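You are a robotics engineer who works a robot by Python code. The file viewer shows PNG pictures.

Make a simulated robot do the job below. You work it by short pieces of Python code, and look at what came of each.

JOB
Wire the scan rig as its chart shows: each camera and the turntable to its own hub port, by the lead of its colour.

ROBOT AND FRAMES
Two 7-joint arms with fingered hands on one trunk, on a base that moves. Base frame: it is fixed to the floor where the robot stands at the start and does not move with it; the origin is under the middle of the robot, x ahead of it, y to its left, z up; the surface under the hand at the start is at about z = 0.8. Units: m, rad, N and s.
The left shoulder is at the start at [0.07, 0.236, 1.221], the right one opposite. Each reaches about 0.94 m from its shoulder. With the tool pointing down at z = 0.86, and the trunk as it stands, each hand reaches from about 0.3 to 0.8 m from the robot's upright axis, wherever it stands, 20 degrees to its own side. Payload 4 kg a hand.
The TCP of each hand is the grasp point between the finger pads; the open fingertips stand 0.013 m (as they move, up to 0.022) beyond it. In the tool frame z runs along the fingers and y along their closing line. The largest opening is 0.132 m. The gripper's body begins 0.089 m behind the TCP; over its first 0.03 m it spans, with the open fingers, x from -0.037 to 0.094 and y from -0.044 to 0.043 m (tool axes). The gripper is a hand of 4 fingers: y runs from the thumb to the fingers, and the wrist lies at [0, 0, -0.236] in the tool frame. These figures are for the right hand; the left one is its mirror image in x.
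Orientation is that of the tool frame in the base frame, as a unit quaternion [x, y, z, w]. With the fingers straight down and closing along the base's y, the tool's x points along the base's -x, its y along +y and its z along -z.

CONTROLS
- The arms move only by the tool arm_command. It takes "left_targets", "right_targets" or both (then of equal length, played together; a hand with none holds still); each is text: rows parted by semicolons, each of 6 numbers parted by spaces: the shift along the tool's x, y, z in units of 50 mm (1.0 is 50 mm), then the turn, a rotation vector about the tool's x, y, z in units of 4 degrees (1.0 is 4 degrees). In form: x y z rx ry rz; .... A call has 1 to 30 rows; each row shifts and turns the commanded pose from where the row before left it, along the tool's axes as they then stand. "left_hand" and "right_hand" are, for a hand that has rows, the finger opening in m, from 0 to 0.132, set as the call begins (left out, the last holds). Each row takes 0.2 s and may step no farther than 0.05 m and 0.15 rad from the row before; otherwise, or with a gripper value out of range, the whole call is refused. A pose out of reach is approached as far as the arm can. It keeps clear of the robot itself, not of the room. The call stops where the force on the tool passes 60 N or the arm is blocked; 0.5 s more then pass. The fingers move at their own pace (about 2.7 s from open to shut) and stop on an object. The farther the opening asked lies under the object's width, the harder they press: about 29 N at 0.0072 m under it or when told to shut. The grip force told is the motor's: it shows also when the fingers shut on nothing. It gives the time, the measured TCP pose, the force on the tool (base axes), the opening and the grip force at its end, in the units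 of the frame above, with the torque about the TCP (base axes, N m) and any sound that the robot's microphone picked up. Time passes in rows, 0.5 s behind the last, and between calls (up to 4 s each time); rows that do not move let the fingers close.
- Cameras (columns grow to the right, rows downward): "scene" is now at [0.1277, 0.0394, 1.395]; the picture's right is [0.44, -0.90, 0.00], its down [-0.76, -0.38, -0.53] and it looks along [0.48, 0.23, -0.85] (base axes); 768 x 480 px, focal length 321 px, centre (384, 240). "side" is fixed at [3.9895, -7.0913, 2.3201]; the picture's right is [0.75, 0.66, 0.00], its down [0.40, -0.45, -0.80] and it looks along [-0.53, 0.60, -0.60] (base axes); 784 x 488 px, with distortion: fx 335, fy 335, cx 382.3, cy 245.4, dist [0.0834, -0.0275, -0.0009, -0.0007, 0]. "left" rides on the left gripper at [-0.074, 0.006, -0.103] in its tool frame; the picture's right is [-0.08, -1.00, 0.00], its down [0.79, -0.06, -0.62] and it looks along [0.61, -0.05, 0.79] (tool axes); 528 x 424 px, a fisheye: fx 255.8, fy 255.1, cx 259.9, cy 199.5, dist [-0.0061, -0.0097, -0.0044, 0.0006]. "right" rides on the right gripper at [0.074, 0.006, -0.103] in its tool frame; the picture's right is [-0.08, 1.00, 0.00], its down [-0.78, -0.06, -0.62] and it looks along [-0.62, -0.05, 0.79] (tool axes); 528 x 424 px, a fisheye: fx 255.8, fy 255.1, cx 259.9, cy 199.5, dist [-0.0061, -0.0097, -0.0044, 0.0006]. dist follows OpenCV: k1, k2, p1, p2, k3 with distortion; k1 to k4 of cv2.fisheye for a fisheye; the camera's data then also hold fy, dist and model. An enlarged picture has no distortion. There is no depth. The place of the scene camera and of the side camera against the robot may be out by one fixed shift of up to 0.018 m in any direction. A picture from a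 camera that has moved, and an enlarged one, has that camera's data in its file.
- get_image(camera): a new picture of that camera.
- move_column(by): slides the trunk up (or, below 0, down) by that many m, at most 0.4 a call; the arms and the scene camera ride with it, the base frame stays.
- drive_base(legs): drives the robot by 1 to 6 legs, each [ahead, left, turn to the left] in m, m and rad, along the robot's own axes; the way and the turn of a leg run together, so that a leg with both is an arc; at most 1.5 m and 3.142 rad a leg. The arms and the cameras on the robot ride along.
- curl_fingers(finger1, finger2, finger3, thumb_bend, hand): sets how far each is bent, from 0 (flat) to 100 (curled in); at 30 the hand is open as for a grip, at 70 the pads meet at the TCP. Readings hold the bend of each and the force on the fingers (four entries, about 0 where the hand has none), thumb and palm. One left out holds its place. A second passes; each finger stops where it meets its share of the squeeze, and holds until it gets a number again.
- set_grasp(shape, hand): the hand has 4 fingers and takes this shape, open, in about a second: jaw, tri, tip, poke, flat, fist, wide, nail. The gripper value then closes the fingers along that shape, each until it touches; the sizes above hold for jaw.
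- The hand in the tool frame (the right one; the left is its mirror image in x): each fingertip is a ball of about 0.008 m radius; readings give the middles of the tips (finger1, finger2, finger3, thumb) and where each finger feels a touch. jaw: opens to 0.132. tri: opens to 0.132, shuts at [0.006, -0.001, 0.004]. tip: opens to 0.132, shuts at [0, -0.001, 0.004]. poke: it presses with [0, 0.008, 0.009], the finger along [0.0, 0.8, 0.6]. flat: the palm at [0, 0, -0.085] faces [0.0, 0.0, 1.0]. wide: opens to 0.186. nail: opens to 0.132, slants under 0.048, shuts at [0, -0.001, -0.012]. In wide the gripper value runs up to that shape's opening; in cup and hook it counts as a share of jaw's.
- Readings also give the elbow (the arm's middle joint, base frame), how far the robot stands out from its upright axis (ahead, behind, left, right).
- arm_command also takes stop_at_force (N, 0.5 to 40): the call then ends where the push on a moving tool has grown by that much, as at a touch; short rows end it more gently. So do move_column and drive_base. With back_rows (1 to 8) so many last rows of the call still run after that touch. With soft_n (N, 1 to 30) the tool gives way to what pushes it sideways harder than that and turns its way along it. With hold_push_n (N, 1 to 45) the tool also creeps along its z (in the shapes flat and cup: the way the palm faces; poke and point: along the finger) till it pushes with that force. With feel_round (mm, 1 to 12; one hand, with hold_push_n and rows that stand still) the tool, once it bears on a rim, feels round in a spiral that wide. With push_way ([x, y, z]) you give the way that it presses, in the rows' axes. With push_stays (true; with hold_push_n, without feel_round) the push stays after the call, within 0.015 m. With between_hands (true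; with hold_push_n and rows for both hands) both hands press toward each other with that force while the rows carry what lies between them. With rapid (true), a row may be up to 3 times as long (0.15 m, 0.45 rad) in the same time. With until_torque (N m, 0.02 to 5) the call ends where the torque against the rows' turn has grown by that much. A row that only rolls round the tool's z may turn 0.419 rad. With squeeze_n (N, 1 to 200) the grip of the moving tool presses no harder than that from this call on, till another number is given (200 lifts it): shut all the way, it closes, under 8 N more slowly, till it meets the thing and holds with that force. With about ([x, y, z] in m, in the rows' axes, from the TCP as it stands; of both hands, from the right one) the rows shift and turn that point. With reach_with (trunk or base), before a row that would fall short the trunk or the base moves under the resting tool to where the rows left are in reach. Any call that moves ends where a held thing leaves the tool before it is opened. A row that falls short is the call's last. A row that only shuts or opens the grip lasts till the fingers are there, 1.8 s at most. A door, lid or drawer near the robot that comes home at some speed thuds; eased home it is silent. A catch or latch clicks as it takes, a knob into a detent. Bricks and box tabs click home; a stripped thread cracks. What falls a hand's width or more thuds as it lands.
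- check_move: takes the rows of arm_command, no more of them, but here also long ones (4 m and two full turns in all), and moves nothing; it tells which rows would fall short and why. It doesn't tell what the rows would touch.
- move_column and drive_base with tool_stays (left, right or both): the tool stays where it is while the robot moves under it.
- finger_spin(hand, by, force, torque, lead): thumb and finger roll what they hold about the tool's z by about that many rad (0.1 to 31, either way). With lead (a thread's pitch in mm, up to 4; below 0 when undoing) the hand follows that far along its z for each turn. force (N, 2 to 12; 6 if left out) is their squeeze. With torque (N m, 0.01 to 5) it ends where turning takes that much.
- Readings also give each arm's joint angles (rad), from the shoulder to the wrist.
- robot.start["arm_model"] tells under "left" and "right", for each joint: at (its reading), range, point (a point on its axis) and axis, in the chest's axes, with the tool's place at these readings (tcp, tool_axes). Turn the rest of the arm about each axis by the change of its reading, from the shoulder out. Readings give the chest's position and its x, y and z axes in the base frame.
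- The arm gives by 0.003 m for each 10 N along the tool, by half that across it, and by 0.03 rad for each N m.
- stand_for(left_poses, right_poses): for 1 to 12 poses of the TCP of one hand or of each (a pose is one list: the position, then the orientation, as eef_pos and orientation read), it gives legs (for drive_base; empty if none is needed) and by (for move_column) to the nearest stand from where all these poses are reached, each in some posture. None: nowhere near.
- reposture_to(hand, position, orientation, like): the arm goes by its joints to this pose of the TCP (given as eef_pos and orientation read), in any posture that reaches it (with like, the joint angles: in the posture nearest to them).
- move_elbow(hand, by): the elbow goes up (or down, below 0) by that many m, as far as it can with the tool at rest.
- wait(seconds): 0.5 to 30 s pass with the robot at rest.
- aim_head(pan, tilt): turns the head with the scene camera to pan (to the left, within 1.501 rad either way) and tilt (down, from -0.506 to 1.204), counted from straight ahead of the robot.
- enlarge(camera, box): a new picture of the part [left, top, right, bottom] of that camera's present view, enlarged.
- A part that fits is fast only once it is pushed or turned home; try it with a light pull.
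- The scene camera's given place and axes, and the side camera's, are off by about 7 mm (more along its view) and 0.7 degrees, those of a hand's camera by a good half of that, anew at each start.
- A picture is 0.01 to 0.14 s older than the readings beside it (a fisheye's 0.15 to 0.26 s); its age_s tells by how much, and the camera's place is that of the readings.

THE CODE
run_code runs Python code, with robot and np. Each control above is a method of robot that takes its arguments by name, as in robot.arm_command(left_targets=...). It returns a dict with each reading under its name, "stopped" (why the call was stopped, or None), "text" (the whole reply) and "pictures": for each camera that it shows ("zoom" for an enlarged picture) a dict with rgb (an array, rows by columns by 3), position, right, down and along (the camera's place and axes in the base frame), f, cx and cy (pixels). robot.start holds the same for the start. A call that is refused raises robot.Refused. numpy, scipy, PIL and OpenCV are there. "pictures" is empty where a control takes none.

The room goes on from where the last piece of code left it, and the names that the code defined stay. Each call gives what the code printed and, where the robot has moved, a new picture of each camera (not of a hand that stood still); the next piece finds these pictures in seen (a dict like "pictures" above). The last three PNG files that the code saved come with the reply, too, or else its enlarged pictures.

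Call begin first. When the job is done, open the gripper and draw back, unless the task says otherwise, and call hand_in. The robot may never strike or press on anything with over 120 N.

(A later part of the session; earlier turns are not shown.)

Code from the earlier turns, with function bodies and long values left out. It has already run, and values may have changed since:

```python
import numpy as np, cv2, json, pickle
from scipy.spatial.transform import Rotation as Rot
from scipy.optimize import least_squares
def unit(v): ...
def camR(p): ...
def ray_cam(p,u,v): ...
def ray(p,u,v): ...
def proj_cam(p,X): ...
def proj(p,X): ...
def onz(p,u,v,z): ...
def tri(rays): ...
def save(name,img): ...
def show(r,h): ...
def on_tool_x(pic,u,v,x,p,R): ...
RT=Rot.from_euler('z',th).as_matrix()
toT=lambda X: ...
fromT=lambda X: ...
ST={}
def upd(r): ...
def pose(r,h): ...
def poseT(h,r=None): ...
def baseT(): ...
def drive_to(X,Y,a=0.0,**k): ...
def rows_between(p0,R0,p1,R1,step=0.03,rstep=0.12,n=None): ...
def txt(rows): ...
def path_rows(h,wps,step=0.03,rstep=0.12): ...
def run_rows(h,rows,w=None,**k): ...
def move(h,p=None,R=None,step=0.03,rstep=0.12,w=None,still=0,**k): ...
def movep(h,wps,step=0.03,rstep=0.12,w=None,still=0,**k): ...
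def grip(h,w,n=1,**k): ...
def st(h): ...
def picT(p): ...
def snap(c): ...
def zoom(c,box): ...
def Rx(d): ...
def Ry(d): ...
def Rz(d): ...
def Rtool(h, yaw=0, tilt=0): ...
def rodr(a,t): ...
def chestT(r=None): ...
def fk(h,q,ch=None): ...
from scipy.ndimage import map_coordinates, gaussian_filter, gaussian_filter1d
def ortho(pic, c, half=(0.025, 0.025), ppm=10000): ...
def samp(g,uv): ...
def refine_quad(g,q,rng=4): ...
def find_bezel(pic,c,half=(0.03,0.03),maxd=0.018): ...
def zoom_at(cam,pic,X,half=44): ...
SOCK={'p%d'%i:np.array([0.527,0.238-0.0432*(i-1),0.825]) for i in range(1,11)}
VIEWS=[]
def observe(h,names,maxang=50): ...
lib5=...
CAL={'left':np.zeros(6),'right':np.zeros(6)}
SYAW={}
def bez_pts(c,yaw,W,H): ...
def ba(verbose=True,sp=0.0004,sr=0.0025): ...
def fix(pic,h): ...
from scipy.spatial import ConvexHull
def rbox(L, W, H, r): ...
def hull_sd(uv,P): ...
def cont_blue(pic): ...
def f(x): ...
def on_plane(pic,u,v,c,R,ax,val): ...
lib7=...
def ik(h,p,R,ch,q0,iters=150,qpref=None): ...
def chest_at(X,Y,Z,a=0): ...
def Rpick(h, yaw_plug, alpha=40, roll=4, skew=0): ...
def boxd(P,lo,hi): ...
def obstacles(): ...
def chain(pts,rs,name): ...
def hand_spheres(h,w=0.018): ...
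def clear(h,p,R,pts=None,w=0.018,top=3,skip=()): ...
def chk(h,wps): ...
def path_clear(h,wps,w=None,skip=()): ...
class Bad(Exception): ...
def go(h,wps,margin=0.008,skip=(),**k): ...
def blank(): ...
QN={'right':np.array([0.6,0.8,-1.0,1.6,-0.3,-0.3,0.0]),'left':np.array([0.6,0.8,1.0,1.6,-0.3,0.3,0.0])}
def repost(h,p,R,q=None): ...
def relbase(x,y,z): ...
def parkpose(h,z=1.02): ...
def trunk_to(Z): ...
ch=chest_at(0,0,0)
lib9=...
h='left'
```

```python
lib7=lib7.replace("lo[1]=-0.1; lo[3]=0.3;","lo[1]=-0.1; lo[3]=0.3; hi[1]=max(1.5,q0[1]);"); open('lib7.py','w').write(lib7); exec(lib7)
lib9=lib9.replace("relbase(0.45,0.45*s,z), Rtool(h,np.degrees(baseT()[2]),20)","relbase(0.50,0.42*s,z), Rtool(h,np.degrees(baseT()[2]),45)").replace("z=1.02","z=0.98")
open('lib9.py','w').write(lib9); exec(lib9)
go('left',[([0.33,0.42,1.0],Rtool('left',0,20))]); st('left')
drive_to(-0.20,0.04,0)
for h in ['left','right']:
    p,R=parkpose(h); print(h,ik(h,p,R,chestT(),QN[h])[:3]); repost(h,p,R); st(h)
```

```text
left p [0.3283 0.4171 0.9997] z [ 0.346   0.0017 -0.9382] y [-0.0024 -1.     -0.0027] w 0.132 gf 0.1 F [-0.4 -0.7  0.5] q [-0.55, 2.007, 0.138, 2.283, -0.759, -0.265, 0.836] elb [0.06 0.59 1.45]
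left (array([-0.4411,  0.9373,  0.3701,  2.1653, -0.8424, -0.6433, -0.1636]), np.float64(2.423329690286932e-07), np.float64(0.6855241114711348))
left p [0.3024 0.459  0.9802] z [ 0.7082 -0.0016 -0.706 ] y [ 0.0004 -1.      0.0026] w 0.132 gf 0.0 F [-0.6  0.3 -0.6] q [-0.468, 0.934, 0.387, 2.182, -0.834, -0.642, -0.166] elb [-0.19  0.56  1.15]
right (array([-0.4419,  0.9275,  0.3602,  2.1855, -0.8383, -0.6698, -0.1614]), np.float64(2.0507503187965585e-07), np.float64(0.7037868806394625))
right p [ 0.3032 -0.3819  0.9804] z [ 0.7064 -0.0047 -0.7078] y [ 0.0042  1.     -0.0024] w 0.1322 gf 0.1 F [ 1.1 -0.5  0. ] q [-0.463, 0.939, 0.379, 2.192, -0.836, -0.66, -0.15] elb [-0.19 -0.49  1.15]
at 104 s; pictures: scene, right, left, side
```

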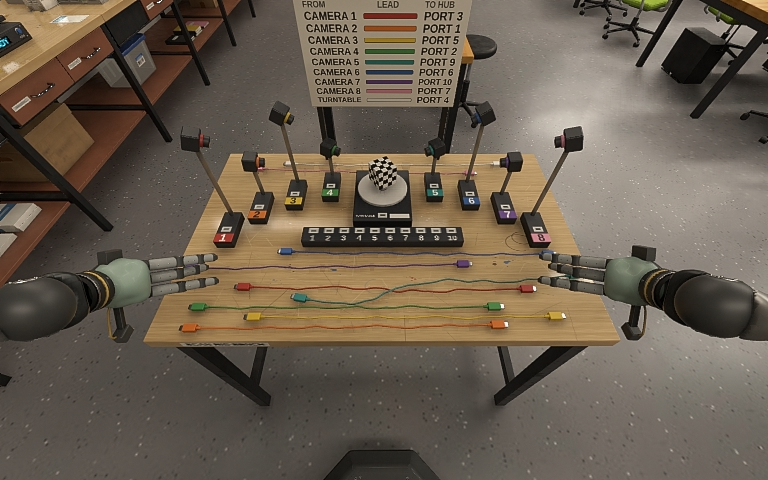

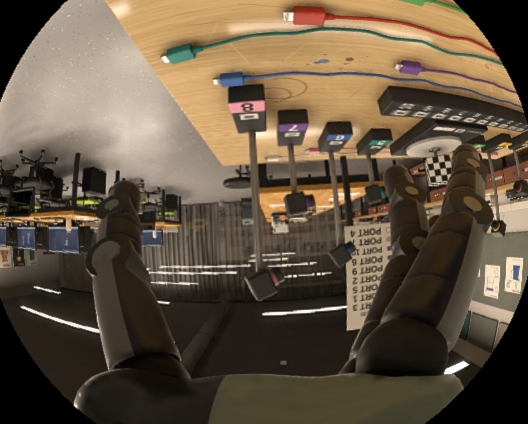

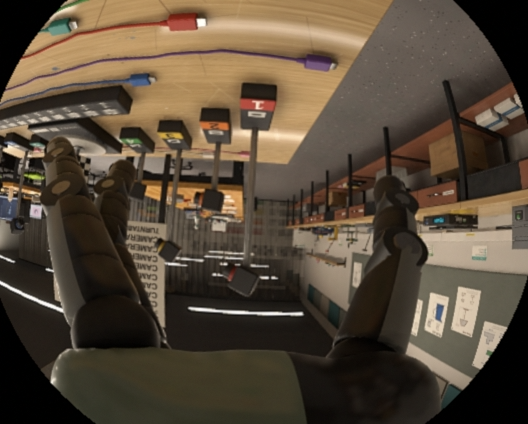

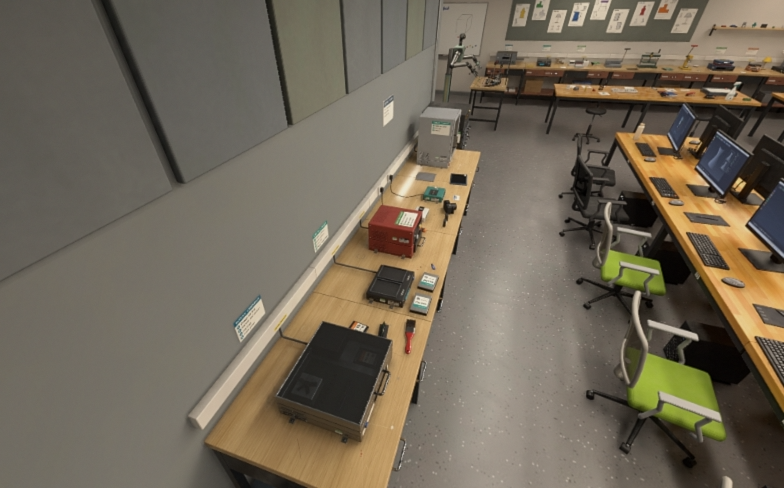

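```python
drive_to(-0.17,-0.10,0)
h='left'
for p,yaw,tilt in [([0.49,0.22,0.89],0,45),([0.48,0.12,0.89],-30,35),([0.47,0.12,0.91],30,10),([0.46,0.12,0.90],90,-30),([0.48,0.05,0.90],0,50)]:
    try: go(h,[(p,Rtool(h,yaw,tilt))]); st(h)
    except Bad as e: print('skip',e); continue
    observe(h,SOCK,45)
ba(True,0.0007,0.004); blank()
```

```text
left p [0.4915 0.2171 0.8897] z [ 0.7082 -0.0016 -0.706 ] y [ 0.0004 -1.      0.0026] w 0.132 gf 0.0 F [-0.1 -0.2 -0.2] q [0.223, 0.648, -0.316, 1.669, -0.492, -0.826, -0.55] elb [-0.01  0.34  1.07]
8 [('p1', [0.5163, 0.2201]), ('p2', [0.5162, 0.1796]), ('p3', [0.5161, 0.1393]), ('p4', [0.5161, 0.0986]), ('tt', [0.5727, 0.0366]), ('c2', [0.6051, 0.3836]), ('c3', [0.6592, 0.2925]), ('c4', [0.6941, 0.1906])]
left p [0.4788 0.1218 0.8896] z [ 0.4938 -0.284  -0.8219] y [-0.4995 -0.8663 -0.0009] w 0.132 gf 0.1 F [ 0.7  0.2 -0.3] q [0.463, 0.576, -0.363, 1.527, -1.073, -0.682, -0.585] elb [0.06 0.31 1.08]
9 [('p1', [0.5152, 0.2157]), ('p2', [0.5148, 0.1753]), ('p3', [0.5146, 0.135]), ('p4', [0.5143, 0.0943]), ('p5', [0.5141, 0.0537]), ('p6', [0.5137, 0.0128]), ('p7', [0.5134, -0.0281]), ('tt', [0.5697, 0.0328])]
left p [0.4707 0.1203 0.9094] z [ 0.1542  0.0893 -0.984 ] y [ 0.4988 -0.8667 -0.0005] w 0.132 gf 0.1 F [-0.1 -0.4 -0.4] q [1.216, 0.494, -1.288, 1.19, -1.471, -0.492, 1.138] elb [0.2  0.27 1.23]
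10 [('p1', [0.5206, 0.2182]), ('p2', [0.5204, 0.1768]), ('p3', [0.5202, 0.1356]), ('p4', [0.52, 0.0941]), ('p5', [0.5199, 0.0529]), ('p6', [0.5197, 0.0114]), ('c2', [0.6119, 0.387]), ('c3', [0.6664, 0.2934]), ('c4', [0.7012, 0.1895])]
left p [0.4595 0.1206 0.8996] z [-0.0019 -0.5061 -0.8625] y [ 1.      0.0007 -0.0027] w 0.132 gf 0.1 F [0.6 0.5 0. ] q [1.225, 0.632, -1.396, 0.946, -1.236, 0.307, 1.848] elb [0.18 0.31 1.24]
11 [('p1', [0.523, 0.2197]), ('p2', [0.523, 0.178]), ('p3', [0.5231, 0.1365]), ('p4', [0.5231, 0.0948]), ('p5', [0.5232, 0.0532]), ('p6', [0.5233, 0.0113]), ('tt', [0.5809, 0.0323])]
left p [0.4807 0.0498 0.9001] z [ 0.767   0.0067 -0.6416] y [ 0.0019 -1.     -0.0081] w 0.132 gf 0.1 F [-0.1  0.7  0.3] q [1.414, 0.602, -2.108, 1.754, -0.344, -0.965, 0.724] elb [0.19 0.31 1.28]
12 [('p2', [0.513, 0.1704]), ('p3', [0.5129, 0.1308]), ('p4', [0.513, 0.091]), ('p5', [0.5129, 0.0512]), ('p6', [0.5129, 0.0113]), ('p7', [0.5129, -0.0286]), ('p8', [0.5127, -0.0687]), ('tt', [0.5694, 0.031]), ('c3', [0.6563, 0.2851]), ('c4', [0.6915, 0.1849]), ('c5', [0.6918, -0.1254])]
rms 0.17926523538472136 mrad; bezel [26.0726 18.0522]
left [1.1107 1.9698 0.4428] [0.1302 0.1518 0.1863]
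right [ 1.0574 -2.0562  4.3929] [ 0.2781  0.0548 -0.1894]
c1 [0.5293 0.4621 0.8298] 0.1 1; c2 [0.6141 0.392  0.83  ] 0.1 3; c3 [0.6689 0.2969 0.83  ] 0.0 6; c4 [0.7035 0.1918 0.83  ] -0.2 6; c5 [ 0.7021 -0.128   0.83  ] -0.5 2; c6 [ 0.6668 -0.2329  0.8298] -0.4 1; p1 [0.5225 0.2217 0.8299] -0.2 9; p10 [ 0.5209 -0.1561  0.8298] -0.2 2; p2 [0.5223 0.1796 0.8299] -0.2 9; p3 [0.5221 0.1377 0.8299] -0.3 9; p4 [0.5219 0.0957 0.8299] -0.3 10; p5 [0.5218 0.0538 0.8298] -0.3 8; p6 [0.5216 0.0117 0.8298] -0.3 9; p7 [ 0.5214 -0.0301  0.8298] -0.2 5; p8 [ 0.5212 -0.0721  0.8299] -0.3 3; p9 [ 0.521  -0.114   0.8298] -0.2 2; tt [0.5797 0.0325 0.8299] -0.3 9; 
[[ 0.04  0.05 -0.15 -0.07  0.08 -0.03]
 [-0.29 -0.85  1.69  0.05  0.72 -0.25]
 [-0.94  1.31  0.18 -0.05 -0.03  0.04]
 [-0.71  0.33 -0.67 -0.13  0.01  0.48]
 [ 1.52 -1.    0.11  0.12 -0.23 -0.01]
 [-0.27  0.42 -0.4  -0.08 -0.06 -0.06]
 [-0.02  0.18 -1.02  0.04 -0.1  -0.09]
 [-0.32 -0.36 -0.17  0.11 -0.07 -0.24]
 [-0.34 -0.53 -0.04 -0.05  0.11  0.05]
 [ 0.59  2.65  0.37 -0.02 -0.18  0.45]
 [ 0.22 -0.95 -0.1  -0.08  0.11  0.09]
 [ 0.14 -0.46 -0.28  0.27 -0.14 -0.11]
 [ 0.75  0.49  0.99 -0.1   0.34 -0.13]]
at 119 s; pictures: scene, right, left, side, a.png
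```

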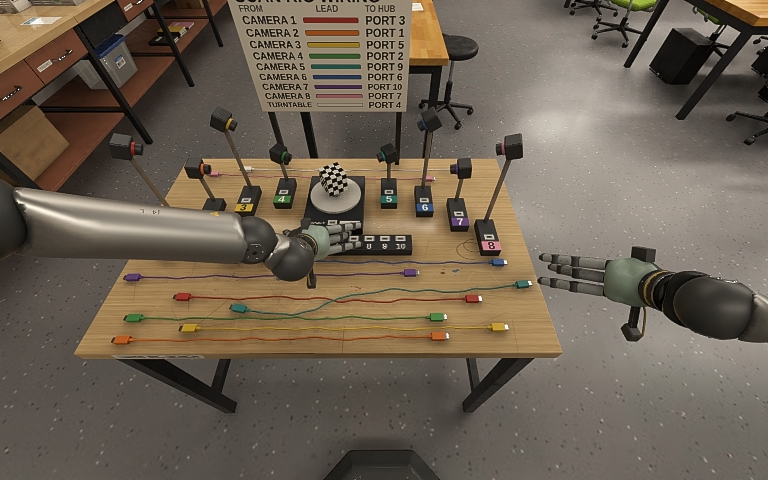

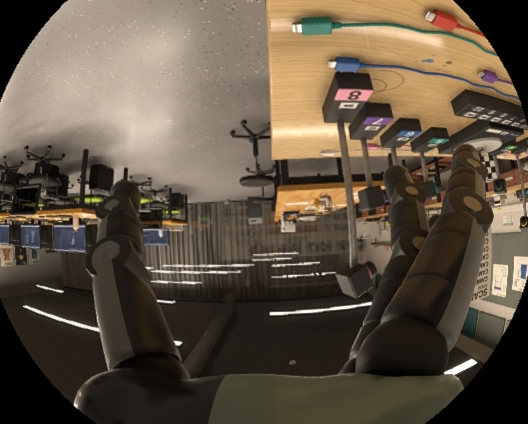

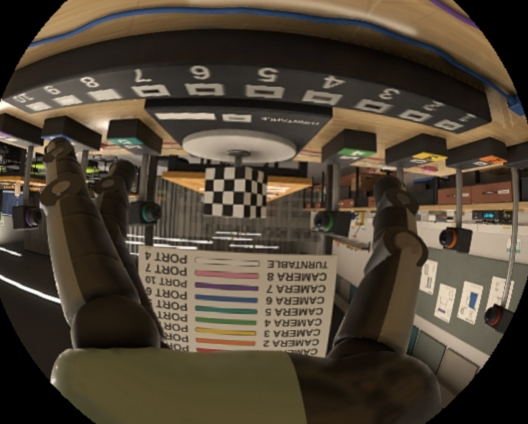

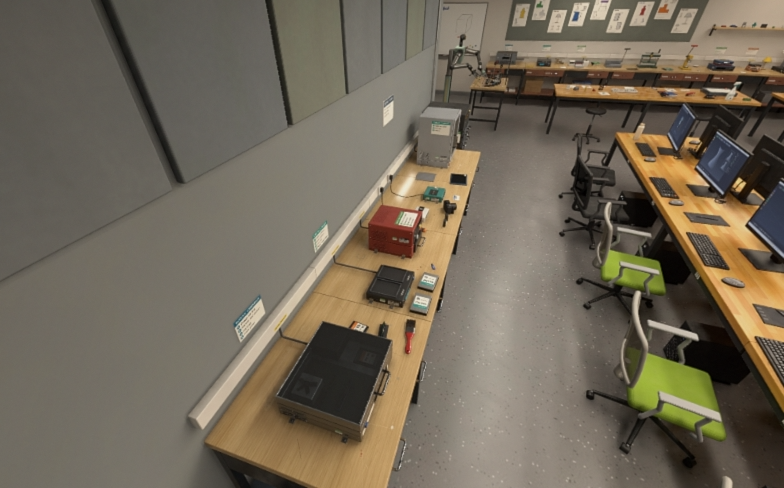

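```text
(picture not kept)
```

```python
lib5=lib5.replace("(V[:,:3]/sp).ravel(),(V[:,3:]/sr).ravel()","(V[:,:3]/sp*WV).ravel(),(V[:,3:]/sr*WV).ravel(),(x[12:14]-[0.026,0.018])/0.00001").replace("    def unpack(x)","    WV=np.array([[v.get('w',1.0)] for v in VIEWS])\n    def unpack(x)").replace("np.degrees(V[:,3:])]).round(2))","np.degrees(V[:,3:])]).round(2)[WV[:,0]==1])")
_c=dict(CAL);_s=dict(SYAW); open('lib5.py','w').write(lib5); exec(lib5); CAL.update(_c); SYAW.update(_s)
for v in VIEWS: v['w']=0.15
def rest(t=0.6): return upd(robot.wait(seconds=t))
h='left'
rest(); observe(h,SOCK,45)
for p,yaw,tilt in [([0.46,0.10,0.88],90,-38),([0.47,0.14,0.90],30,10),([0.48,0.12,0.89],-30,35),([0.49,0.22,0.87],0,48)]:
    try: go(h,[(p,Rtool(h,yaw,tilt))]); rest()
    except Bad as e: print('skip',e); continue
    observe(h,SOCK,42)
go(h,[parkpose(h)]); st(h)
drive_to(-0.17,0.15,0)
h='right'
for p,yaw,tilt in [([0.49,-0.16,0.87],0,48),([0.48,-0.06,0.89],30,35),([0.47,-0.08,0.90],-30,10),([0.46,-0.05,0.88],-90,-38),([0.48,0.0,0.90],0,50),([0.46,-0.31,0.92],0,25)]:
    try: go(h,[(p,Rtool(h,yaw,tilt))]); rest(); st(h)
    except Bad as e: print('skip',e); continue
    observe(h,SOCK,42)
go(h,[parkpose(h)]); st(h)
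ba(True,0.0005,0.002); blank()
```

```text
13 [('p2', [0.518, 0.1735]), ('p3', [0.518, 0.1329]), ('p4', [0.5177, 0.0917]), ('p5', [0.5176, 0.0509]), ('p6', [0.5175, 0.0097]), ('p7', [0.5172, -0.0314]), ('p8', [0.517, -0.0726]), ('tt', [0.5748, 0.0298]), ('c3', [0.6625, 0.2883]), ('c4', [0.6976, 0.1862]), ('c5', [0.6972, -0.1293])]
14 [('p2', [0.5246, 0.1801]), ('p3', [0.5246, 0.1376]), ('p4', [0.5245, 0.0952]), ('p5', [0.5244, 0.053]), ('p6', [0.5243, 0.0107]), ('p7', [0.5242, -0.0312]), ('tt', [0.5829, 0.0317])]
15 [('p1', [0.5213, 0.2186]), ('p2', [0.5212, 0.1768]), ('p3', [0.5211, 0.1354]), ('p4', [0.521, 0.0936]), ('p5', [0.5209, 0.052]), ('tt', [0.5789, 0.0307]), ('c2', [0.6126, 0.3879]), ('c3', [0.6676, 0.2942]), ('c4', [0.7027, 0.1896])]
16 [('p2', [0.5186, 0.1789]), ('p3', [0.5186, 0.1375]), ('p4', [0.5186, 0.0957]), ('p5', [0.5186, 0.054]), ('p6', [0.5184, 0.012]), ('p7', [0.5185, -0.03]), ('tt', [0.5764, 0.0325])]
17 [('p1', [0.5149, 0.2199]), ('p2', [0.5147, 0.1795]), ('p3', [0.5146, 0.1392]), ('p4', [0.5144, 0.0987]), ('c2', [0.6047, 0.3846]), ('c3', [0.6591, 0.2931]), ('c4', [0.6936, 0.1907])]
left p [0.3342 0.3156 0.9824] z [ 0.7082 -0.0049 -0.706 ] y [-0.004  -1.      0.0029] w 0.132 gf 0.1 F [ 1.2  0.9 -0.4] q [1.459, 1.641, -1.974, 2.204, -0.318, -0.55, 0.141] elb [-0.1   0.48  1.32]
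right p [ 0.4906 -0.1614  0.8683] z [ 0.7429  0.0056 -0.6694] y [-0.005   1.      0.0029] w 0.1322 gf 0.1 F [0.4 0.1 0.3] q [0.18, 0.611, -0.351, 1.628, -0.305, -0.756, -0.695] elb [-0.03 -0.27  1.06]
18 [('p8', [0.5309, -0.0661]), ('p9', [0.5299, -0.1118]), ('p10', [0.5293, -0.1573]), ('c7', [0.614, -0.3331])]
right p [ 0.4808 -0.0606  0.89  ] z [ 0.4972  0.2806 -0.821 ] y [-0.4967  0.8679 -0.0041] w 0.1322 gf 0.1 F [ 0.  -0.1 -0.3] q [0.463, 0.529, -0.349, 1.511, -1.059, -0.724, -0.614] elb [ 0.05 -0.25  1.08]
19 [('p1', [0.5284, 0.2392]), ('p4', [0.5268, 0.1044]), ('p5', [0.5262, 0.0599]), ('p6', [0.5256, 0.0155]), ('p7', [0.5251, -0.0285]), ('p8', [0.5245, -0.0725]), ('p9', [0.524, -0.1162]), ('tt', [0.5874, 0.0379])]
right p [ 0.4701 -0.0781  0.9014] z [ 0.148  -0.0873 -0.9851] y [ 0.5024  0.8646 -0.0011] w 0.1322 gf 0.1 F [-0.4 -0.2 -0.1] q [1.159, 0.485, -1.197, 1.14, -1.477, -0.553, 1.068] elb [ 0.19 -0.22  1.22]
20 [('p6', [0.5251, 0.0126]), ('p7', [0.5249, -0.0308]), ('p8', [0.5246, -0.0745]), ('p9', [0.5245, -0.1181]), ('p10', [0.5244, -0.162]), ('tt', [0.5855, 0.0341]), ('c5', [0.7139, -0.1334]), ('c6', [0.6775, -0.2432]), ('c7', [0.6161, -0.3379])]
right p [ 0.4597 -0.05    0.8799] z [-0.0007  0.613  -0.7901] y [1.     0.0019 0.0006] w 0.1322 gf 0.1 F [ 0.1 -0.2 -0.2] q [1.126, 0.534, -1.239, 0.723, -1.278, 0.346, 1.655] elb [ 0.18 -0.23  1.21]
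21 [('p5', [0.5235, 0.0534]), ('p6', [0.5233, 0.0104]), ('p7', [0.523, -0.0325]), ('p8', [0.5228, -0.0757]), ('p9', [0.5226, -0.1188]), ('tt', [0.5827, 0.0314])]
right p [ 0.4796 -0.0012  0.9002] z [ 0.7668 -0.0052 -0.6419] y [0.0081 1.     0.0015] w 0.1322 gf 0.1 F [0.1 0.4 0.2] q [1.321, 0.648, -1.986, 1.745, -0.316, -0.97, 0.602] elb [ 0.18 -0.27  1.26]
22 [('p4', [0.5239, 0.0982]), ('p5', [0.5234, 0.0547]), ('p6', [0.5228, 0.0111]), ('p7', [0.5223, -0.0321]), ('p8', [0.5215, -0.0754]), ('p9', [0.5211, -0.1184]), ('tt', [0.5836, 0.0325]), ('c4', [0.7165, 0.1995]), ('c5', [0.7102, -0.1343]), ('c6', [0.6713, -0.2417])]
right p [ 0.4616 -0.3103  0.9182] z [ 0.4231  0.0058 -0.9061] y [-0.0092  1.      0.0021] w 0.1322 gf 0.1 F [-0.3 -0.1  0.1] q [1.543, 1.091, -1.991, 1.45, -0.714, -0.112, 0.347] elb [ 0.08 -0.38  1.33]
23 [('p10', [0.5241, -0.1522]), ('c6', [0.6749, -0.2314]), ('c7', [0.6131, -0.3289]), ('c8', [0.5259, -0.3993])]
right p [ 0.3236 -0.2658  0.9813] z [ 0.7037 -0.003  -0.7105] y [0.0053 1.     0.001 ] w 0.1322 gf 0.2 F [ 0.6 -1.1 -0.1] q [1.447, 1.644, -1.998, 2.21, -0.281, -0.565, 0.126] elb [-0.11 -0.43  1.33]
rms 0.1912285636395088 mrad; bezel [26.0057 17.9997]
left [0.7303 1.9447 1.9244] [0.2305 0.2391 0.0791]
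right [ 0.9678 -2.6588  5.6252] [ 0.2497  0.1413 -0.1991]
c1 [0.529  0.4611 0.8294] 0.2 1; c2 [0.6137 0.3914 0.8295] 0.2 5; c3 [0.6684 0.2967 0.8295] 0.1 9; c4 [0.703  0.1919 0.8296] -0.0 10; c5 [ 0.7023 -0.127   0.8296] -0.4 5; c6 [ 0.6676 -0.2319  0.8294] -0.3 4; c7 [ 0.6125 -0.3266  0.8293] -0.4 3; c8 [ 0.5271 -0.3962  0.8294] -0.4 1; p1 [0.5226 0.2214 0.8294] -0.1 12; p10 [ 0.5219 -0.1556  0.8293] -0.1 5; p2 [0.5224 0.1794 0.8295] -0.1 14; p3 [0.5223 0.1376 0.8295] -0.1 14; p4 [0.5222 0.0957 0.8295] -0.1 17; p5 [0.5222 0.054  0.8295] -0.1 15; p6 [0.5221 0.012  0.8295] -0.2 16; p7 [ 0.5219 -0.0297  0.8295] -0.1 12; p8 [ 0.5218 -0.0717  0.8295] -0.1 9; p9 [ 0.5218 -0.1135  0.8294] -0.1 7; tt [0.58   0.0328 0.8295] -0.1 17; 
[[-0.19  1.26  0.04 -0.   -0.03  0.05]
 [ 0.07 -0.51 -0.5  -0.11 -0.04 -0.04]
 [-0.15 -0.48  0.77  0.03 -0.01 -0.03]
 [ 0.22 -0.18 -0.35 -0.01 -0.04  0.06]
 [ 0.21 -0.37  0.55 -0.08  0.02 -0.06]
 [-0.82  0.46 -0.69 -0.07  0.04 -0.01]
 [ 0.56 -0.41  0.08 -0.09  0.13 -0.1 ]
 [ 0.2   0.64 -0.52  0.06 -0.03 -0.  ]
 [-0.73 -0.15  0.03 -0.01 -0.01  0.07]
 [ 0.09 -0.09  0.23  0.02 -0.05  0.11]
 [ 0.38  0.32  0.27  0.02 -0.15 -0.06]]
at 161 s; pictures: scene, right, left, side, a.png
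```

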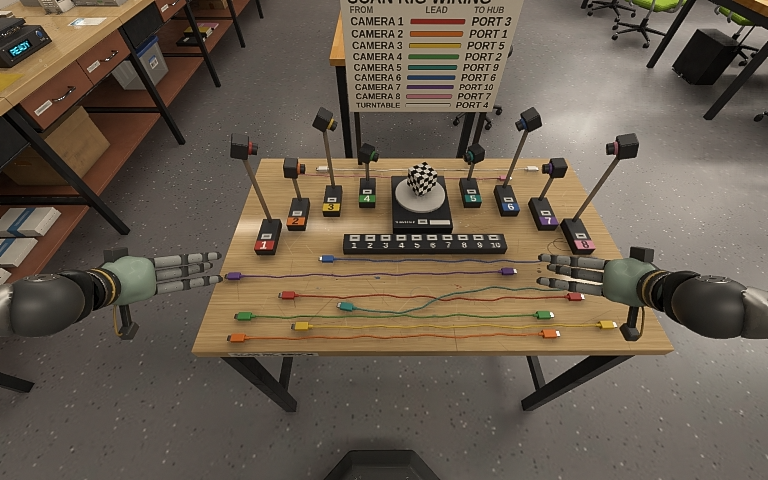

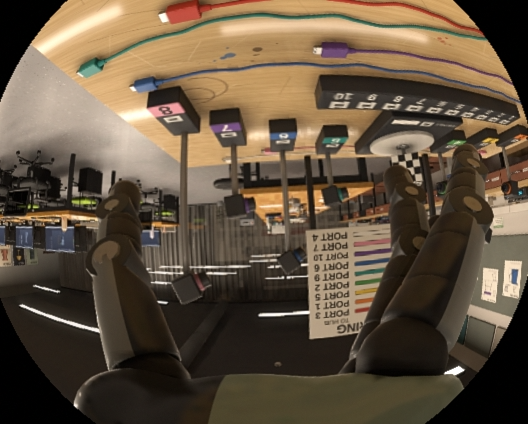

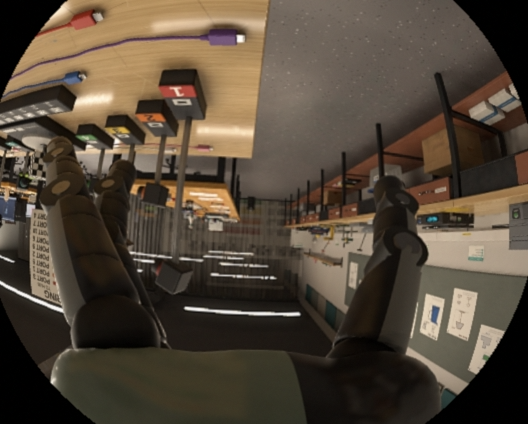

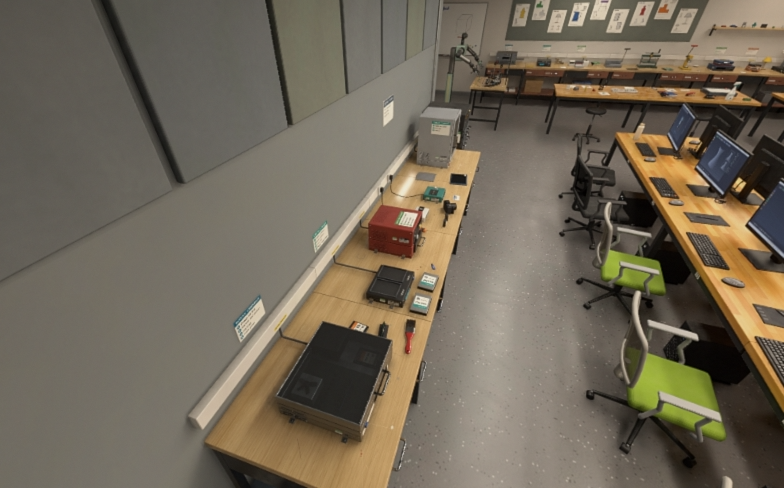

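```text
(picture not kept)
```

```python
pickle.dump(dict(SOCK=SOCK,CAL=CAL,SYAW=SYAW),open('cal.pkl','wb'))
for h in ['left','right']: upd(robot.move_elbow(hand=h,by=-0.17)); st(h)
upd(robot.aim_head(pan=-1.2,tilt=0.7)); rest()
sc=snap('scene'); im=sc['rgb'].copy()
for X in np.arange(-1.0,2.01,0.5):
    for Y in np.arange(-2.5,0.01,0.5):
        if (np.array([X,Y,0])-sc['position'])@sc['along']<0.2: continue
        u,v=proj(sc,[X,Y,0])[0]; cv2.circle(im,(int(u),int(v)),3,(255,255,0),-1); cv2.putText(im,'%.1f,%.1f'%(X,Y),(int(u)+3,int(v)),0,0.35,(255,255,0))
save('a',im)
```

```text
> left hand out of reach, approached as far as the arm can: row 1
left p [0.3312 0.5698 0.9827] z [ 0.7085 -0.0031 -0.7057] y [-0.0032 -1.      0.0011] w 0.132 gf 0.1 F [-0.1  0.2  0.4] q [1.934, 1.669, -2.421, 2.203, -0.351, -0.559, 0.115] elb [-0.11  0.73  1.31]
  > right hand out of reach, approached as far as the arm can: row 1
right p [ 0.3229 -0.2658  0.981 ] z [ 0.7024 -0.0026 -0.7118] y [0.0052 1.     0.0014] w 0.1322 gf 0.1 F [-0.4  0.3 -0.4] q [2.086, 1.721, -2.548, 2.22, -0.394, -0.572, 0.094] elb [-0.12 -0.43  1.3 ]
at 167 s; pictures: scene, side, a.png
```

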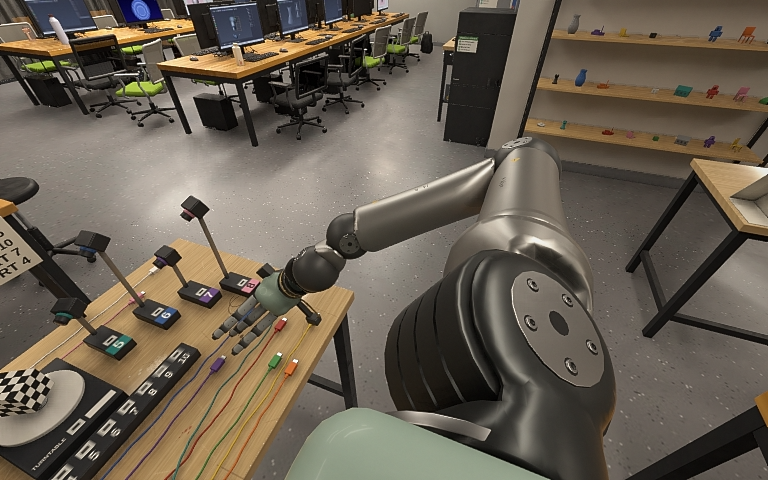

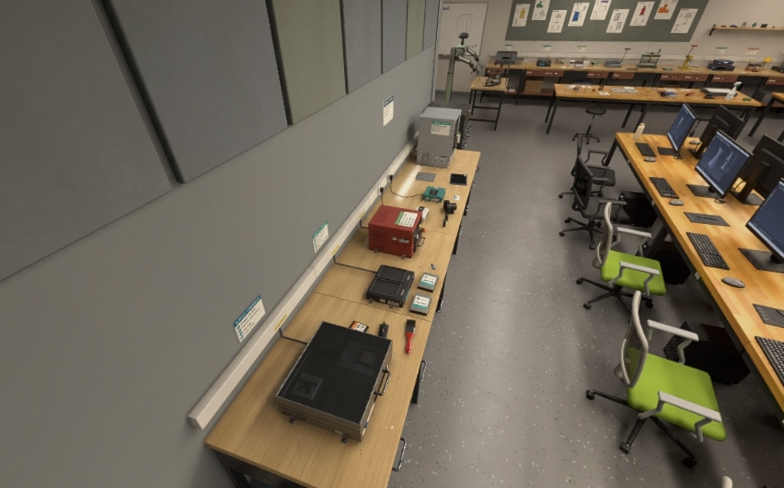

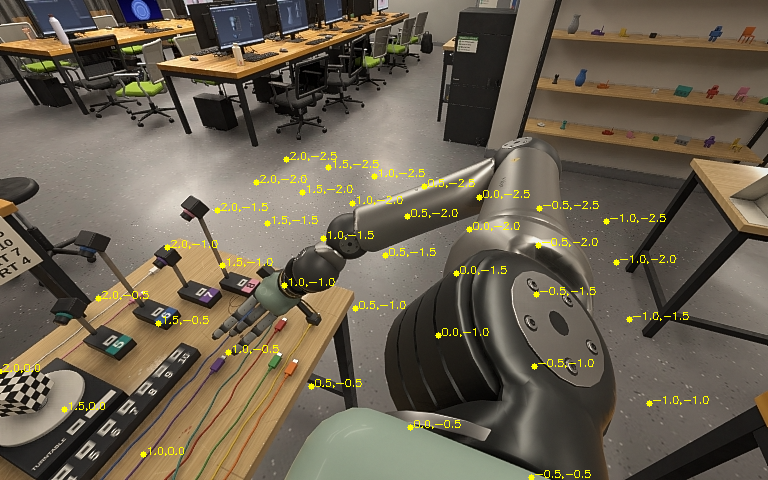

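```python
def park(h,z=0.98): return repost(h,*parkpose(h,z))
for h in ['left','right']: park(h); st(h)
drive_to(-0.22,-1.15,0); print(baseT())
drive_to(0.95,-1.25,0); print(baseT())
upd(robot.aim_head(pan=0.9,tilt=0.8))
```

```text
left p [0.3231 0.5725 0.9803] z [ 0.7089  0.0013 -0.7053] y [ 0.0001 -1.     -0.0018] w 0.132 gf 0.0 F [-0.5  0.5  0.1] q [-0.469, 0.934, 0.398, 2.192, -0.845, -0.648, -0.157] elb [-0.17  0.67  1.15]
right p [ 0.3233 -0.2657  0.9814] z [ 0.7106  0.0018 -0.7036] y [-0.0021  1.      0.0005] w 0.1322 gf 0.1 F [-0.   0.8  0.2] q [-0.466, 0.939, 0.389, 2.197, -0.843, -0.649, -0.148] elb [-0.17 -0.37  1.15]
[-0.222  -1.1644 -0.0047]
[ 0.945  -1.2457  0.0123]
at 194 s; pictures: scene, right, left, side
```

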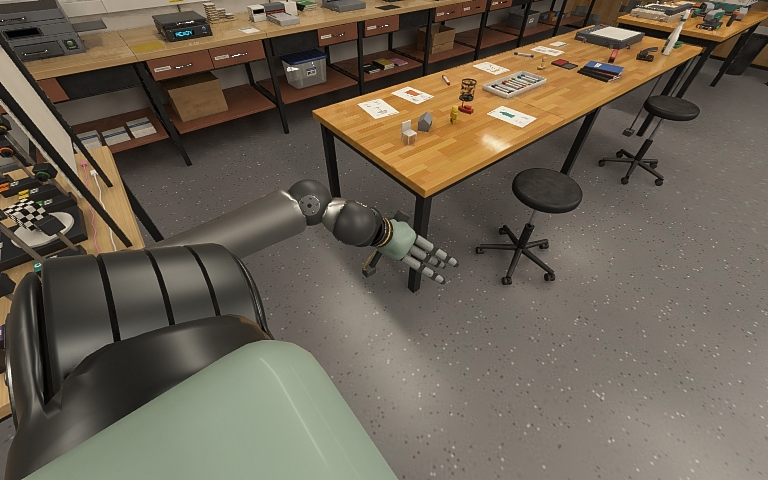

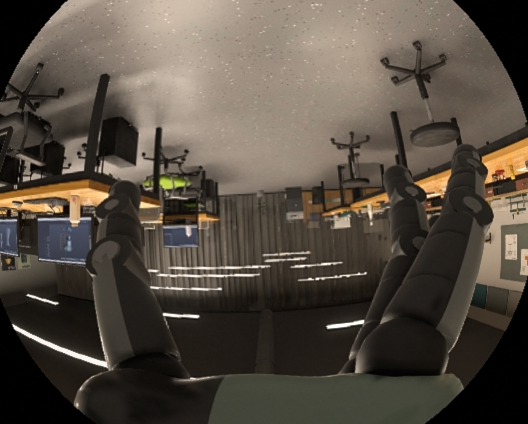

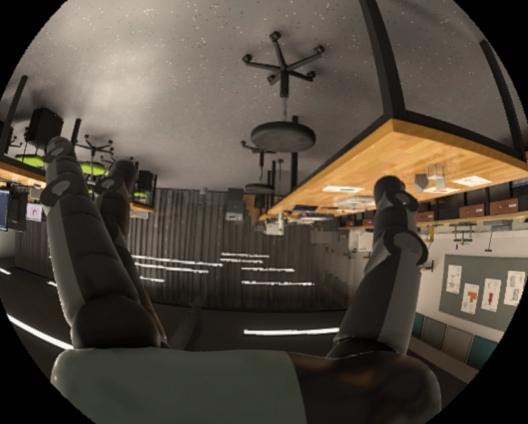

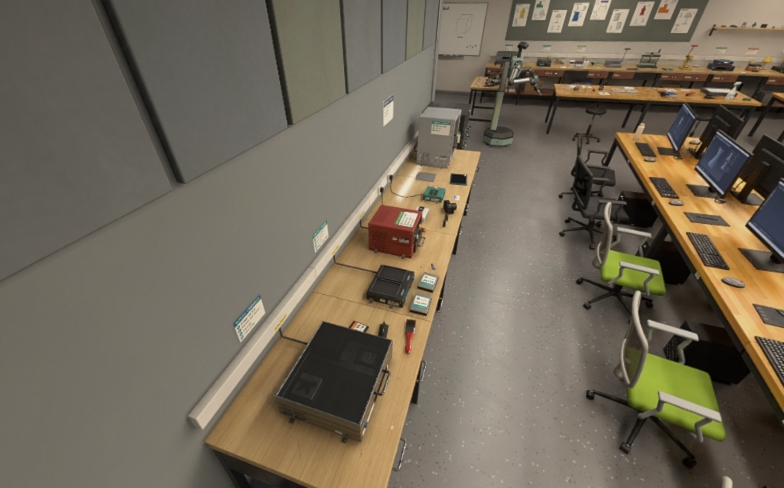

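```python
drive_to(0.95,-1.25,np.pi/2)
drive_to(1.05,-1.05,np.pi/2); print(baseT())
upd(robot.aim_head(pan=0.3,tilt=0.75)); rest()
sc=snap('scene'); z=zoom_at('scene',sc,[0.80,-0.15,0.88],(160,100))
```

```text
[ 1.0472 -1.0535  1.5753]
at 203 s; pictures: scene, right, left, side, 419_zoom.png
```

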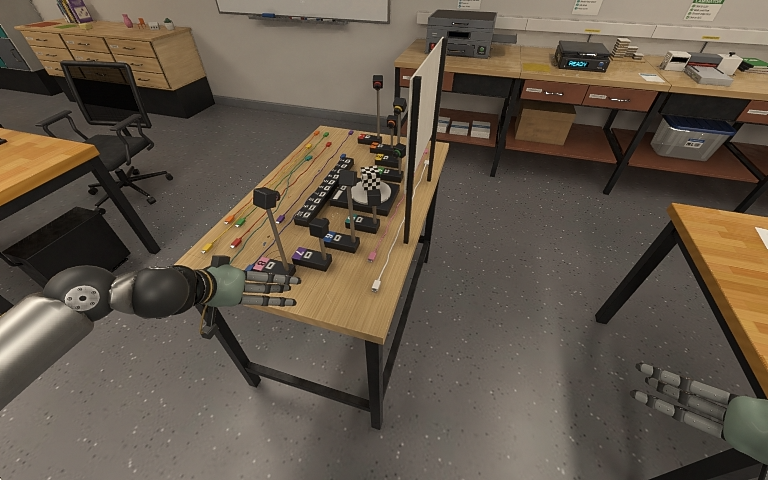

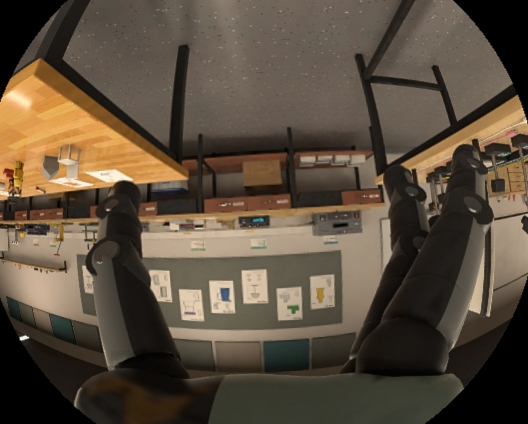

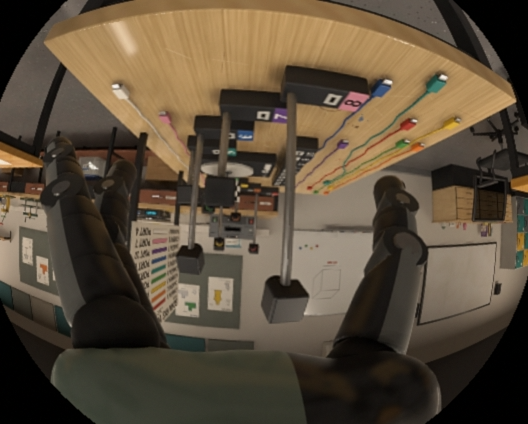

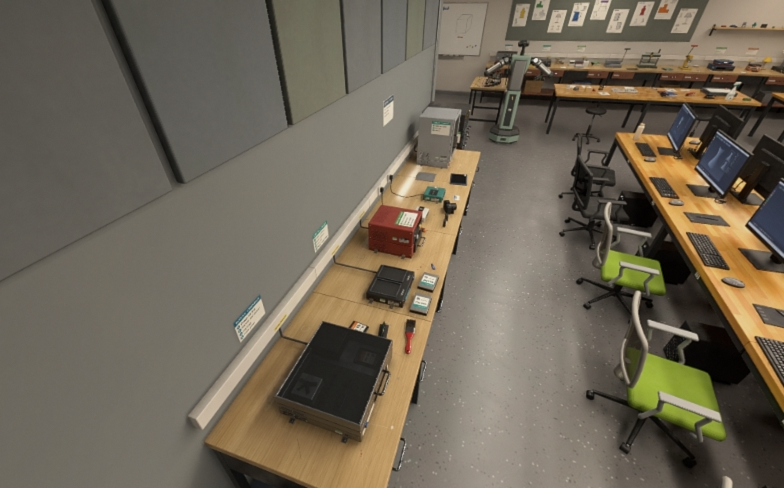

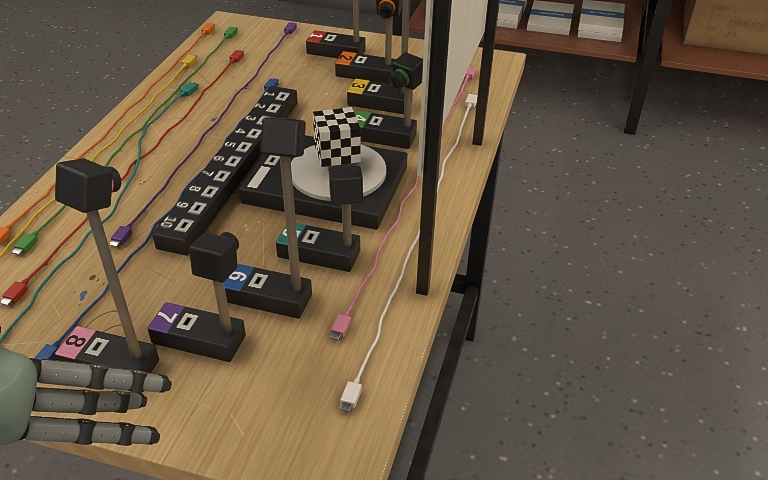

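```python
lib10 = r'''
ZT=0.7995
COL=dict(red=(160,40,32),orange=(195,92,28),yellow=(200,165,40),green=(55,125,55),teal=(38,120,108),blue=(45,78,125),purple=(95,50,112),pink=(200,105,125),white=(205,195,178))
BODY=rbox(0.030,0.018,0.012,0.0018)
TONGUE=np.array([[x,y*a,z*b] for x,a,b in[(0.015,0.006,0.00225),(0.022,0.006,0.00225),(0.0238,0.0053,0.001)] for y in(-1,1) for z in(-1,1)])
BOOT=np.array([[x,r*np.cos(a),r*np.sin(a)] for x,r in[(-0.015,0.0045),(-0.025,0.0033),(-0.03,0.0025)] for a in np.linspace(0,2*np.pi,10,endpoint=False)])
def chroma(f):
    f=np.asarray(f,float)+4; return f/f.sum(-1,keepdims=True)
def plugness(img,col,s=0.06):
    d=np.linalg.norm(chroma(cv2.GaussianBlur(img,(0,0),1.0))-chroma(col),axis=-1); return np.exp(-0.5*(d/s)**2)
def coarse(pic,col,c,yaw0,half=0.035,dyaw=25):
    ppm=2000; im,xs,ys=ortho(pic,np.array([c[0],c[1],ZT+0.008]),(half+0.025,half+0.025),ppm)
    m=plugness(im,COL[col],0.05 if col=='white' else 0.07).astype(np.float32); best=None; g=np.arange(-48,49)/ppm; KX,KY=np.meshgrid(-g,-g,indexing='ij')
    for yaw in yaw0+np.arange(-dyaw,dyaw+.1,2.5):
        a=np.radians(yaw); u=KX*np.cos(a)+KY*np.sin(a); v=-KX*np.sin(a)+KY*np.cos(a)
        i=(abs(u)<0.015)&(abs(v)<0.009); o=(abs(u)<0.02)&(abs(v)<0.015)&~i
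        S=cv2.filter2D(m,-1,(i/i.sum()-o/o.sum()).astype(np.float32))[50:-50,50:-50]; k=np.unravel_index(S.argmax(),S.shape)
        if best is None or S[k]>best[0]: best=(S[k],xs[k[0]+50],ys[k[1]+50],yaw)
    return best
def hullpts(uv): return uv[ConvexHull(uv).vertices]
def edge_samples(pic,p,R,occl,n=140):
    uv=hullpts(proj(pic,BODY@R.T+p)); uv=np.vstack([uv,uv[:1]]); L=np.r_[0,np.cumsum(np.linalg.norm(np.diff(uv,axis=0),axis=1))]
    s=np.linspace(0,L[-1],n,endpoint=False); P=np.column_stack([np.interp(s,L,uv[:,0]),np.interp(s,L,uv[:,1])])
    k=np.searchsorted(L,s,side='right')-1; t=uv[k+1]-uv[k]; t/=np.linalg.norm(t,axis=1)[:,None]+1e-9; N=np.column_stack([t[:,1],-t[:,0]])
    ok=(hull_sd(proj(pic,BOOT@R.T+p),P)>6)
    if (pic['position']-p)@R[:,0]>0.013: ok&=hull_sd(proj(pic,TONGUE@R.T+p),P)>4
    for c,r in occl:
        u=proj(pic,c)[0]; d=np.linalg.norm(c-pic['position']); D=np.array([camR(pic)@ray_cam(pic,*q) for q in P])
        ok&=np.linalg.norm(np.cross(c-pic['position'],D),axis=1)>r
    H,W=pic['rgb'].shape[:2]; ok&=(P[:,0]>6)&(P[:,0]<W-6)&(P[:,1]>6)&(P[:,1]<H-6)
    return P[ok],N[ok]
def fit_plug(pic,p0,R0,sig,occl=(),rngs=(16,8,4,3)):
    # sig: prior sigmas for shift (m) and turn (rad) along the plug's axes
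    f=cv2.GaussianBlur(pic['rgb'].astype(np.float32),(0,0),0.8); C=chroma(f); F=[C[...,0]*6,C[...,1]*6,C[...,2]*6,np.log(f.sum(2)+20)*0.5]
    sig=np.array(sig,float); x=np.zeros(6)
    get=lambda x:(p0+R0@(x[:3]*sig[:3]),R0@Rot.from_rotvec(x[3:]*sig[3:]).as_matrix())
    for rng in rngs:
        p,R=get(x); P,N=edge_samples(pic,p,R,occl); o=np.arange(-rng-3,rng+3.01,0.5); U=P[:,None,:]+o[None,:,None]*N[:,None,:]
        G=np.sqrt(sum(gaussian_filter1d(samp(g,U),2,axis=1,order=1,mode='nearest')**2 for g in F))[:,6:-6]
        k=(G*np.exp(-0.5*(o[6:-6]/(1.3*rng))**2)).argmax(1); E=P+o[6:-6][k][:,None]*N; w=np.clip(G[np.arange(len(k)),k]/0.03,0.1,1)
        def res(x):
            p,R=get(x); d=hull_sd(proj(pic,BODY@R.T+p),E)/0.7; c=max(1.0,rng/4)
            return np.r_[w*np.sign(d)*c*np.sqrt(np.log1p((d/c)**2))*0.5,x]
        x=least_squares(res,x,diff_step=None,x_scale=np.r_[0.001/sig[:3],0.05/sig[3:]]).x
    p,R=get(x); d=hull_sd(proj(pic,BODY@R.T+p),E)
    return p,R,dict(E=E,inl=float(np.mean(abs(d)<1.5)),n=len(E),d=np.r_[x[:3]*sig[:3]*1000,np.degrees(x[3:]*sig[3:])].round(2))
def draw_plug(pic,p,R,info=None,im=None):
    im=pic['rgb'].copy() if im is None else im
    for M,c in[(BODY,(0,255,255)),(TONGUE,(0,255,0))]:
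        cv2.polylines(im,[np.int32((hullpts(proj(pic,M@R.T+p))-0.5)*16)],True,c,1,cv2.LINE_AA,4)
    if info:
        for e in info['E']: im[int(e[1]),int(e[0])]=(255,0,0)
    return im
def hpic(h): return fix(snap(h),h)
def hzoom(h,X,half=50,pic=None): return fix(zoom_at(h,pic or hpic(h),X,half),h)
def yaw_of(R): return float(np.degrees(np.arctan2(R[1,0],R[0,0])))
def find_lying(h,col,c,yaw0,half=0.03,dyaw=25,zh=60):
    z=hzoom(h,[c[0],c[1],ZT+0.006],zh); s,x,y,yaw=coarse(z,col,c,yaw0,half,dyaw)
    p,R,info=fit_plug(z,np.array([x,y,ZT+0.006]),Rz(yaw),[0.003,0.003,0.0006,0.02,0.02,0.1])
    print(col,'score %.2f'%s,'p',p,'yaw %.1f'%yaw_of(R),'inl %.2f'%info['inl'],info['d'])
    return p,R,draw_plug(z,p,R,info)
def tips(h):
    p,R=poseT(h); T=np.array(ST['r'][h+'_fingertips']); return T@R.T+p
'''
open('lib10.py','w').write(lib10); exec(lib10)
h='left'
c=onz(z,351,395,0.81); print(c, onz(z,340,325,0.81), onz(z,422,293,0.8))
go(h,[([0.78,-0.55,0.95],Rtool(h,90,30)),([0.83,-0.39,0.87],Rtool(h,90,10))],w=0.03); rest(); st(h)
p,R,im=find_lying(h,'white',[0.835,-0.37],-90,0.035); save('a',im)
```

```text
[ 0.8222 -0.3559  0.81  ] [ 0.7723 -0.2502  0.81  ] [ 0.8571 -0.1499  0.8   ]
left p [ 0.8307 -0.3924  0.8713] z [-0.0023  0.173  -0.9849] y [ 1.     -0.0008 -0.0024] w 0.0305 gf 0.1 F [-0.1 -0.1  0.1] q [1.155, 0.473, -1.267, 1.065, -1.307, -0.454, 0.447] elb [ 0.68 -0.68  1.21]
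white score 0.69 p [ 0.8377 -0.3595  0.8057] yaw -90.2 inl 1.00 [ 2.55  0.18  0.16  0.08 -0.95 -0.25]
at 206 s; pictures: scene, left, side, a.png
```

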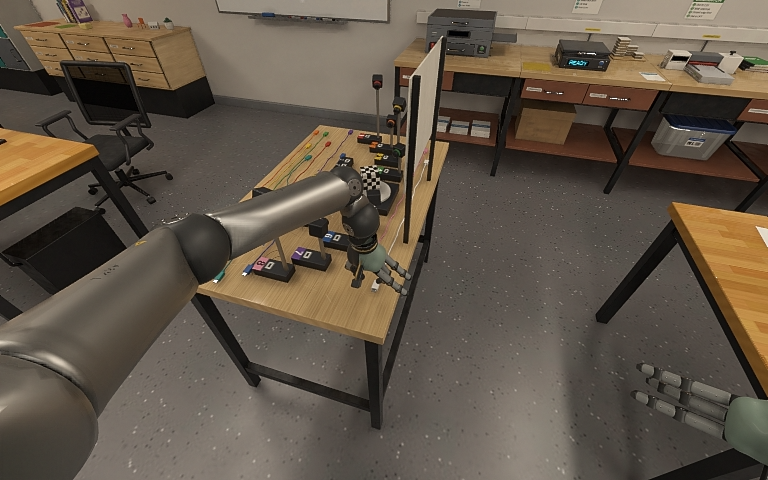

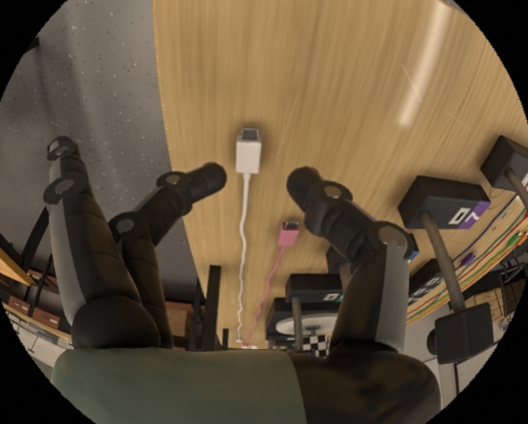

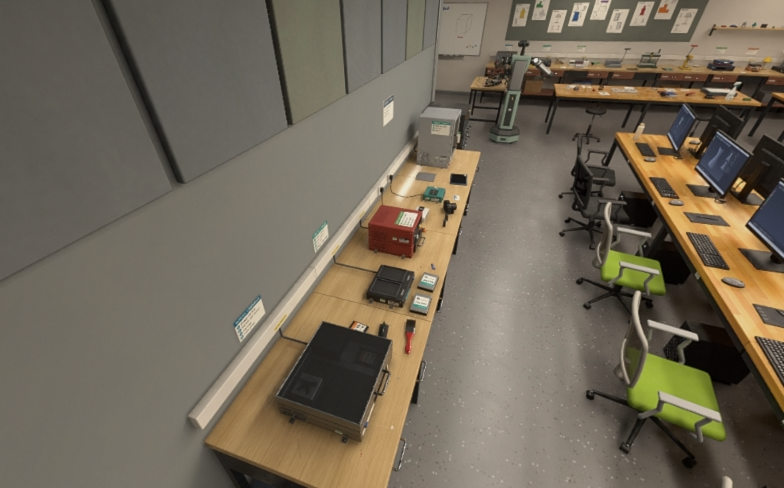

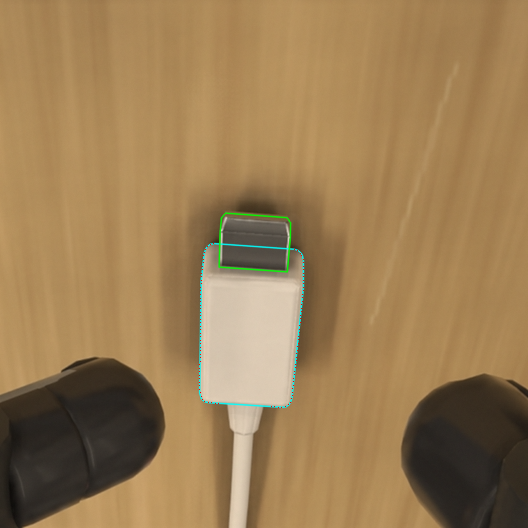

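```python
PIN=np.array([0,-0.0005,0.005])
h='left'; Rt=Rtool(h,90+yaw_of(R)+90,10)
g=p-0.002*R[:,0]; g[2]=ZT+0.008
go(h,[(g-Rt@PIN+[0,0,0.02],Rt)],margin=0.003); rest()
p,R,im=find_lying(h,'white',p,-90,0.008); g=p-0.002*R[:,0]; g[2]=ZT+0.008
move(h,g-Rt@PIN+[0,0,0.006],Rt,step=0.01)
r=move(h,g-Rt@PIN-[0,0,0.004],Rt,step=0.001,stop_at_force=2.5); st(h); print(tips(h)); show(r,h)
rest(); z=hzoom(h,p,60); save('a',draw_plug(z,p,R))
```

```text
white score 0.70 p [ 0.8366 -0.3596  0.8044] yaw -90.1 inl 1.00 [ 1.52 -0.03 -1.07  0.07 -1.26 -0.09]
STOPPED: stopped in row 7 (left hand): the force on the tool changed by as much as was asked; the commanded pose now lies on the row's line, as far along as the tool got
  > stopped in row 7 (left hand): the force on the tool changed by as much as was asked; the commanded pose now lies on the row's line, as far along as the tool got
left p [ 0.8369 -0.3572  0.8141] z [-0.0032  0.1647 -0.9863] y [ 0.9999 -0.0095 -0.0048] w 0.0306 gf 0.1 F [ 0.2 -0.1  0.1] q [1.152, 0.286, -1.332, 0.654, -1.133, -0.368, 0.208] elb [ 0.74 -0.67  1.2 ]
[[ 0.9374 -0.382   0.82  ]
 [ 0.8594 -0.3562  0.8094]
 [ 0.9397 -0.3376  0.8292]
 [ 0.813  -0.3569  0.8112]]
left tip w 0.0306 bend [2.0, 61.0, 1.0, 61.0] tips [[-0.0225, 0.1007, -0.0102], [0.0004, 0.0225, 0.0047], [0.0229, 0.1026, -0.012], [-0.0004, -0.0239, 0.003]] ff [0.1, 0.0, 0.1, 0.0, 0.2, 0.1] gf 0.1
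at 211 s; pictures: scene, left, side, a.png
```

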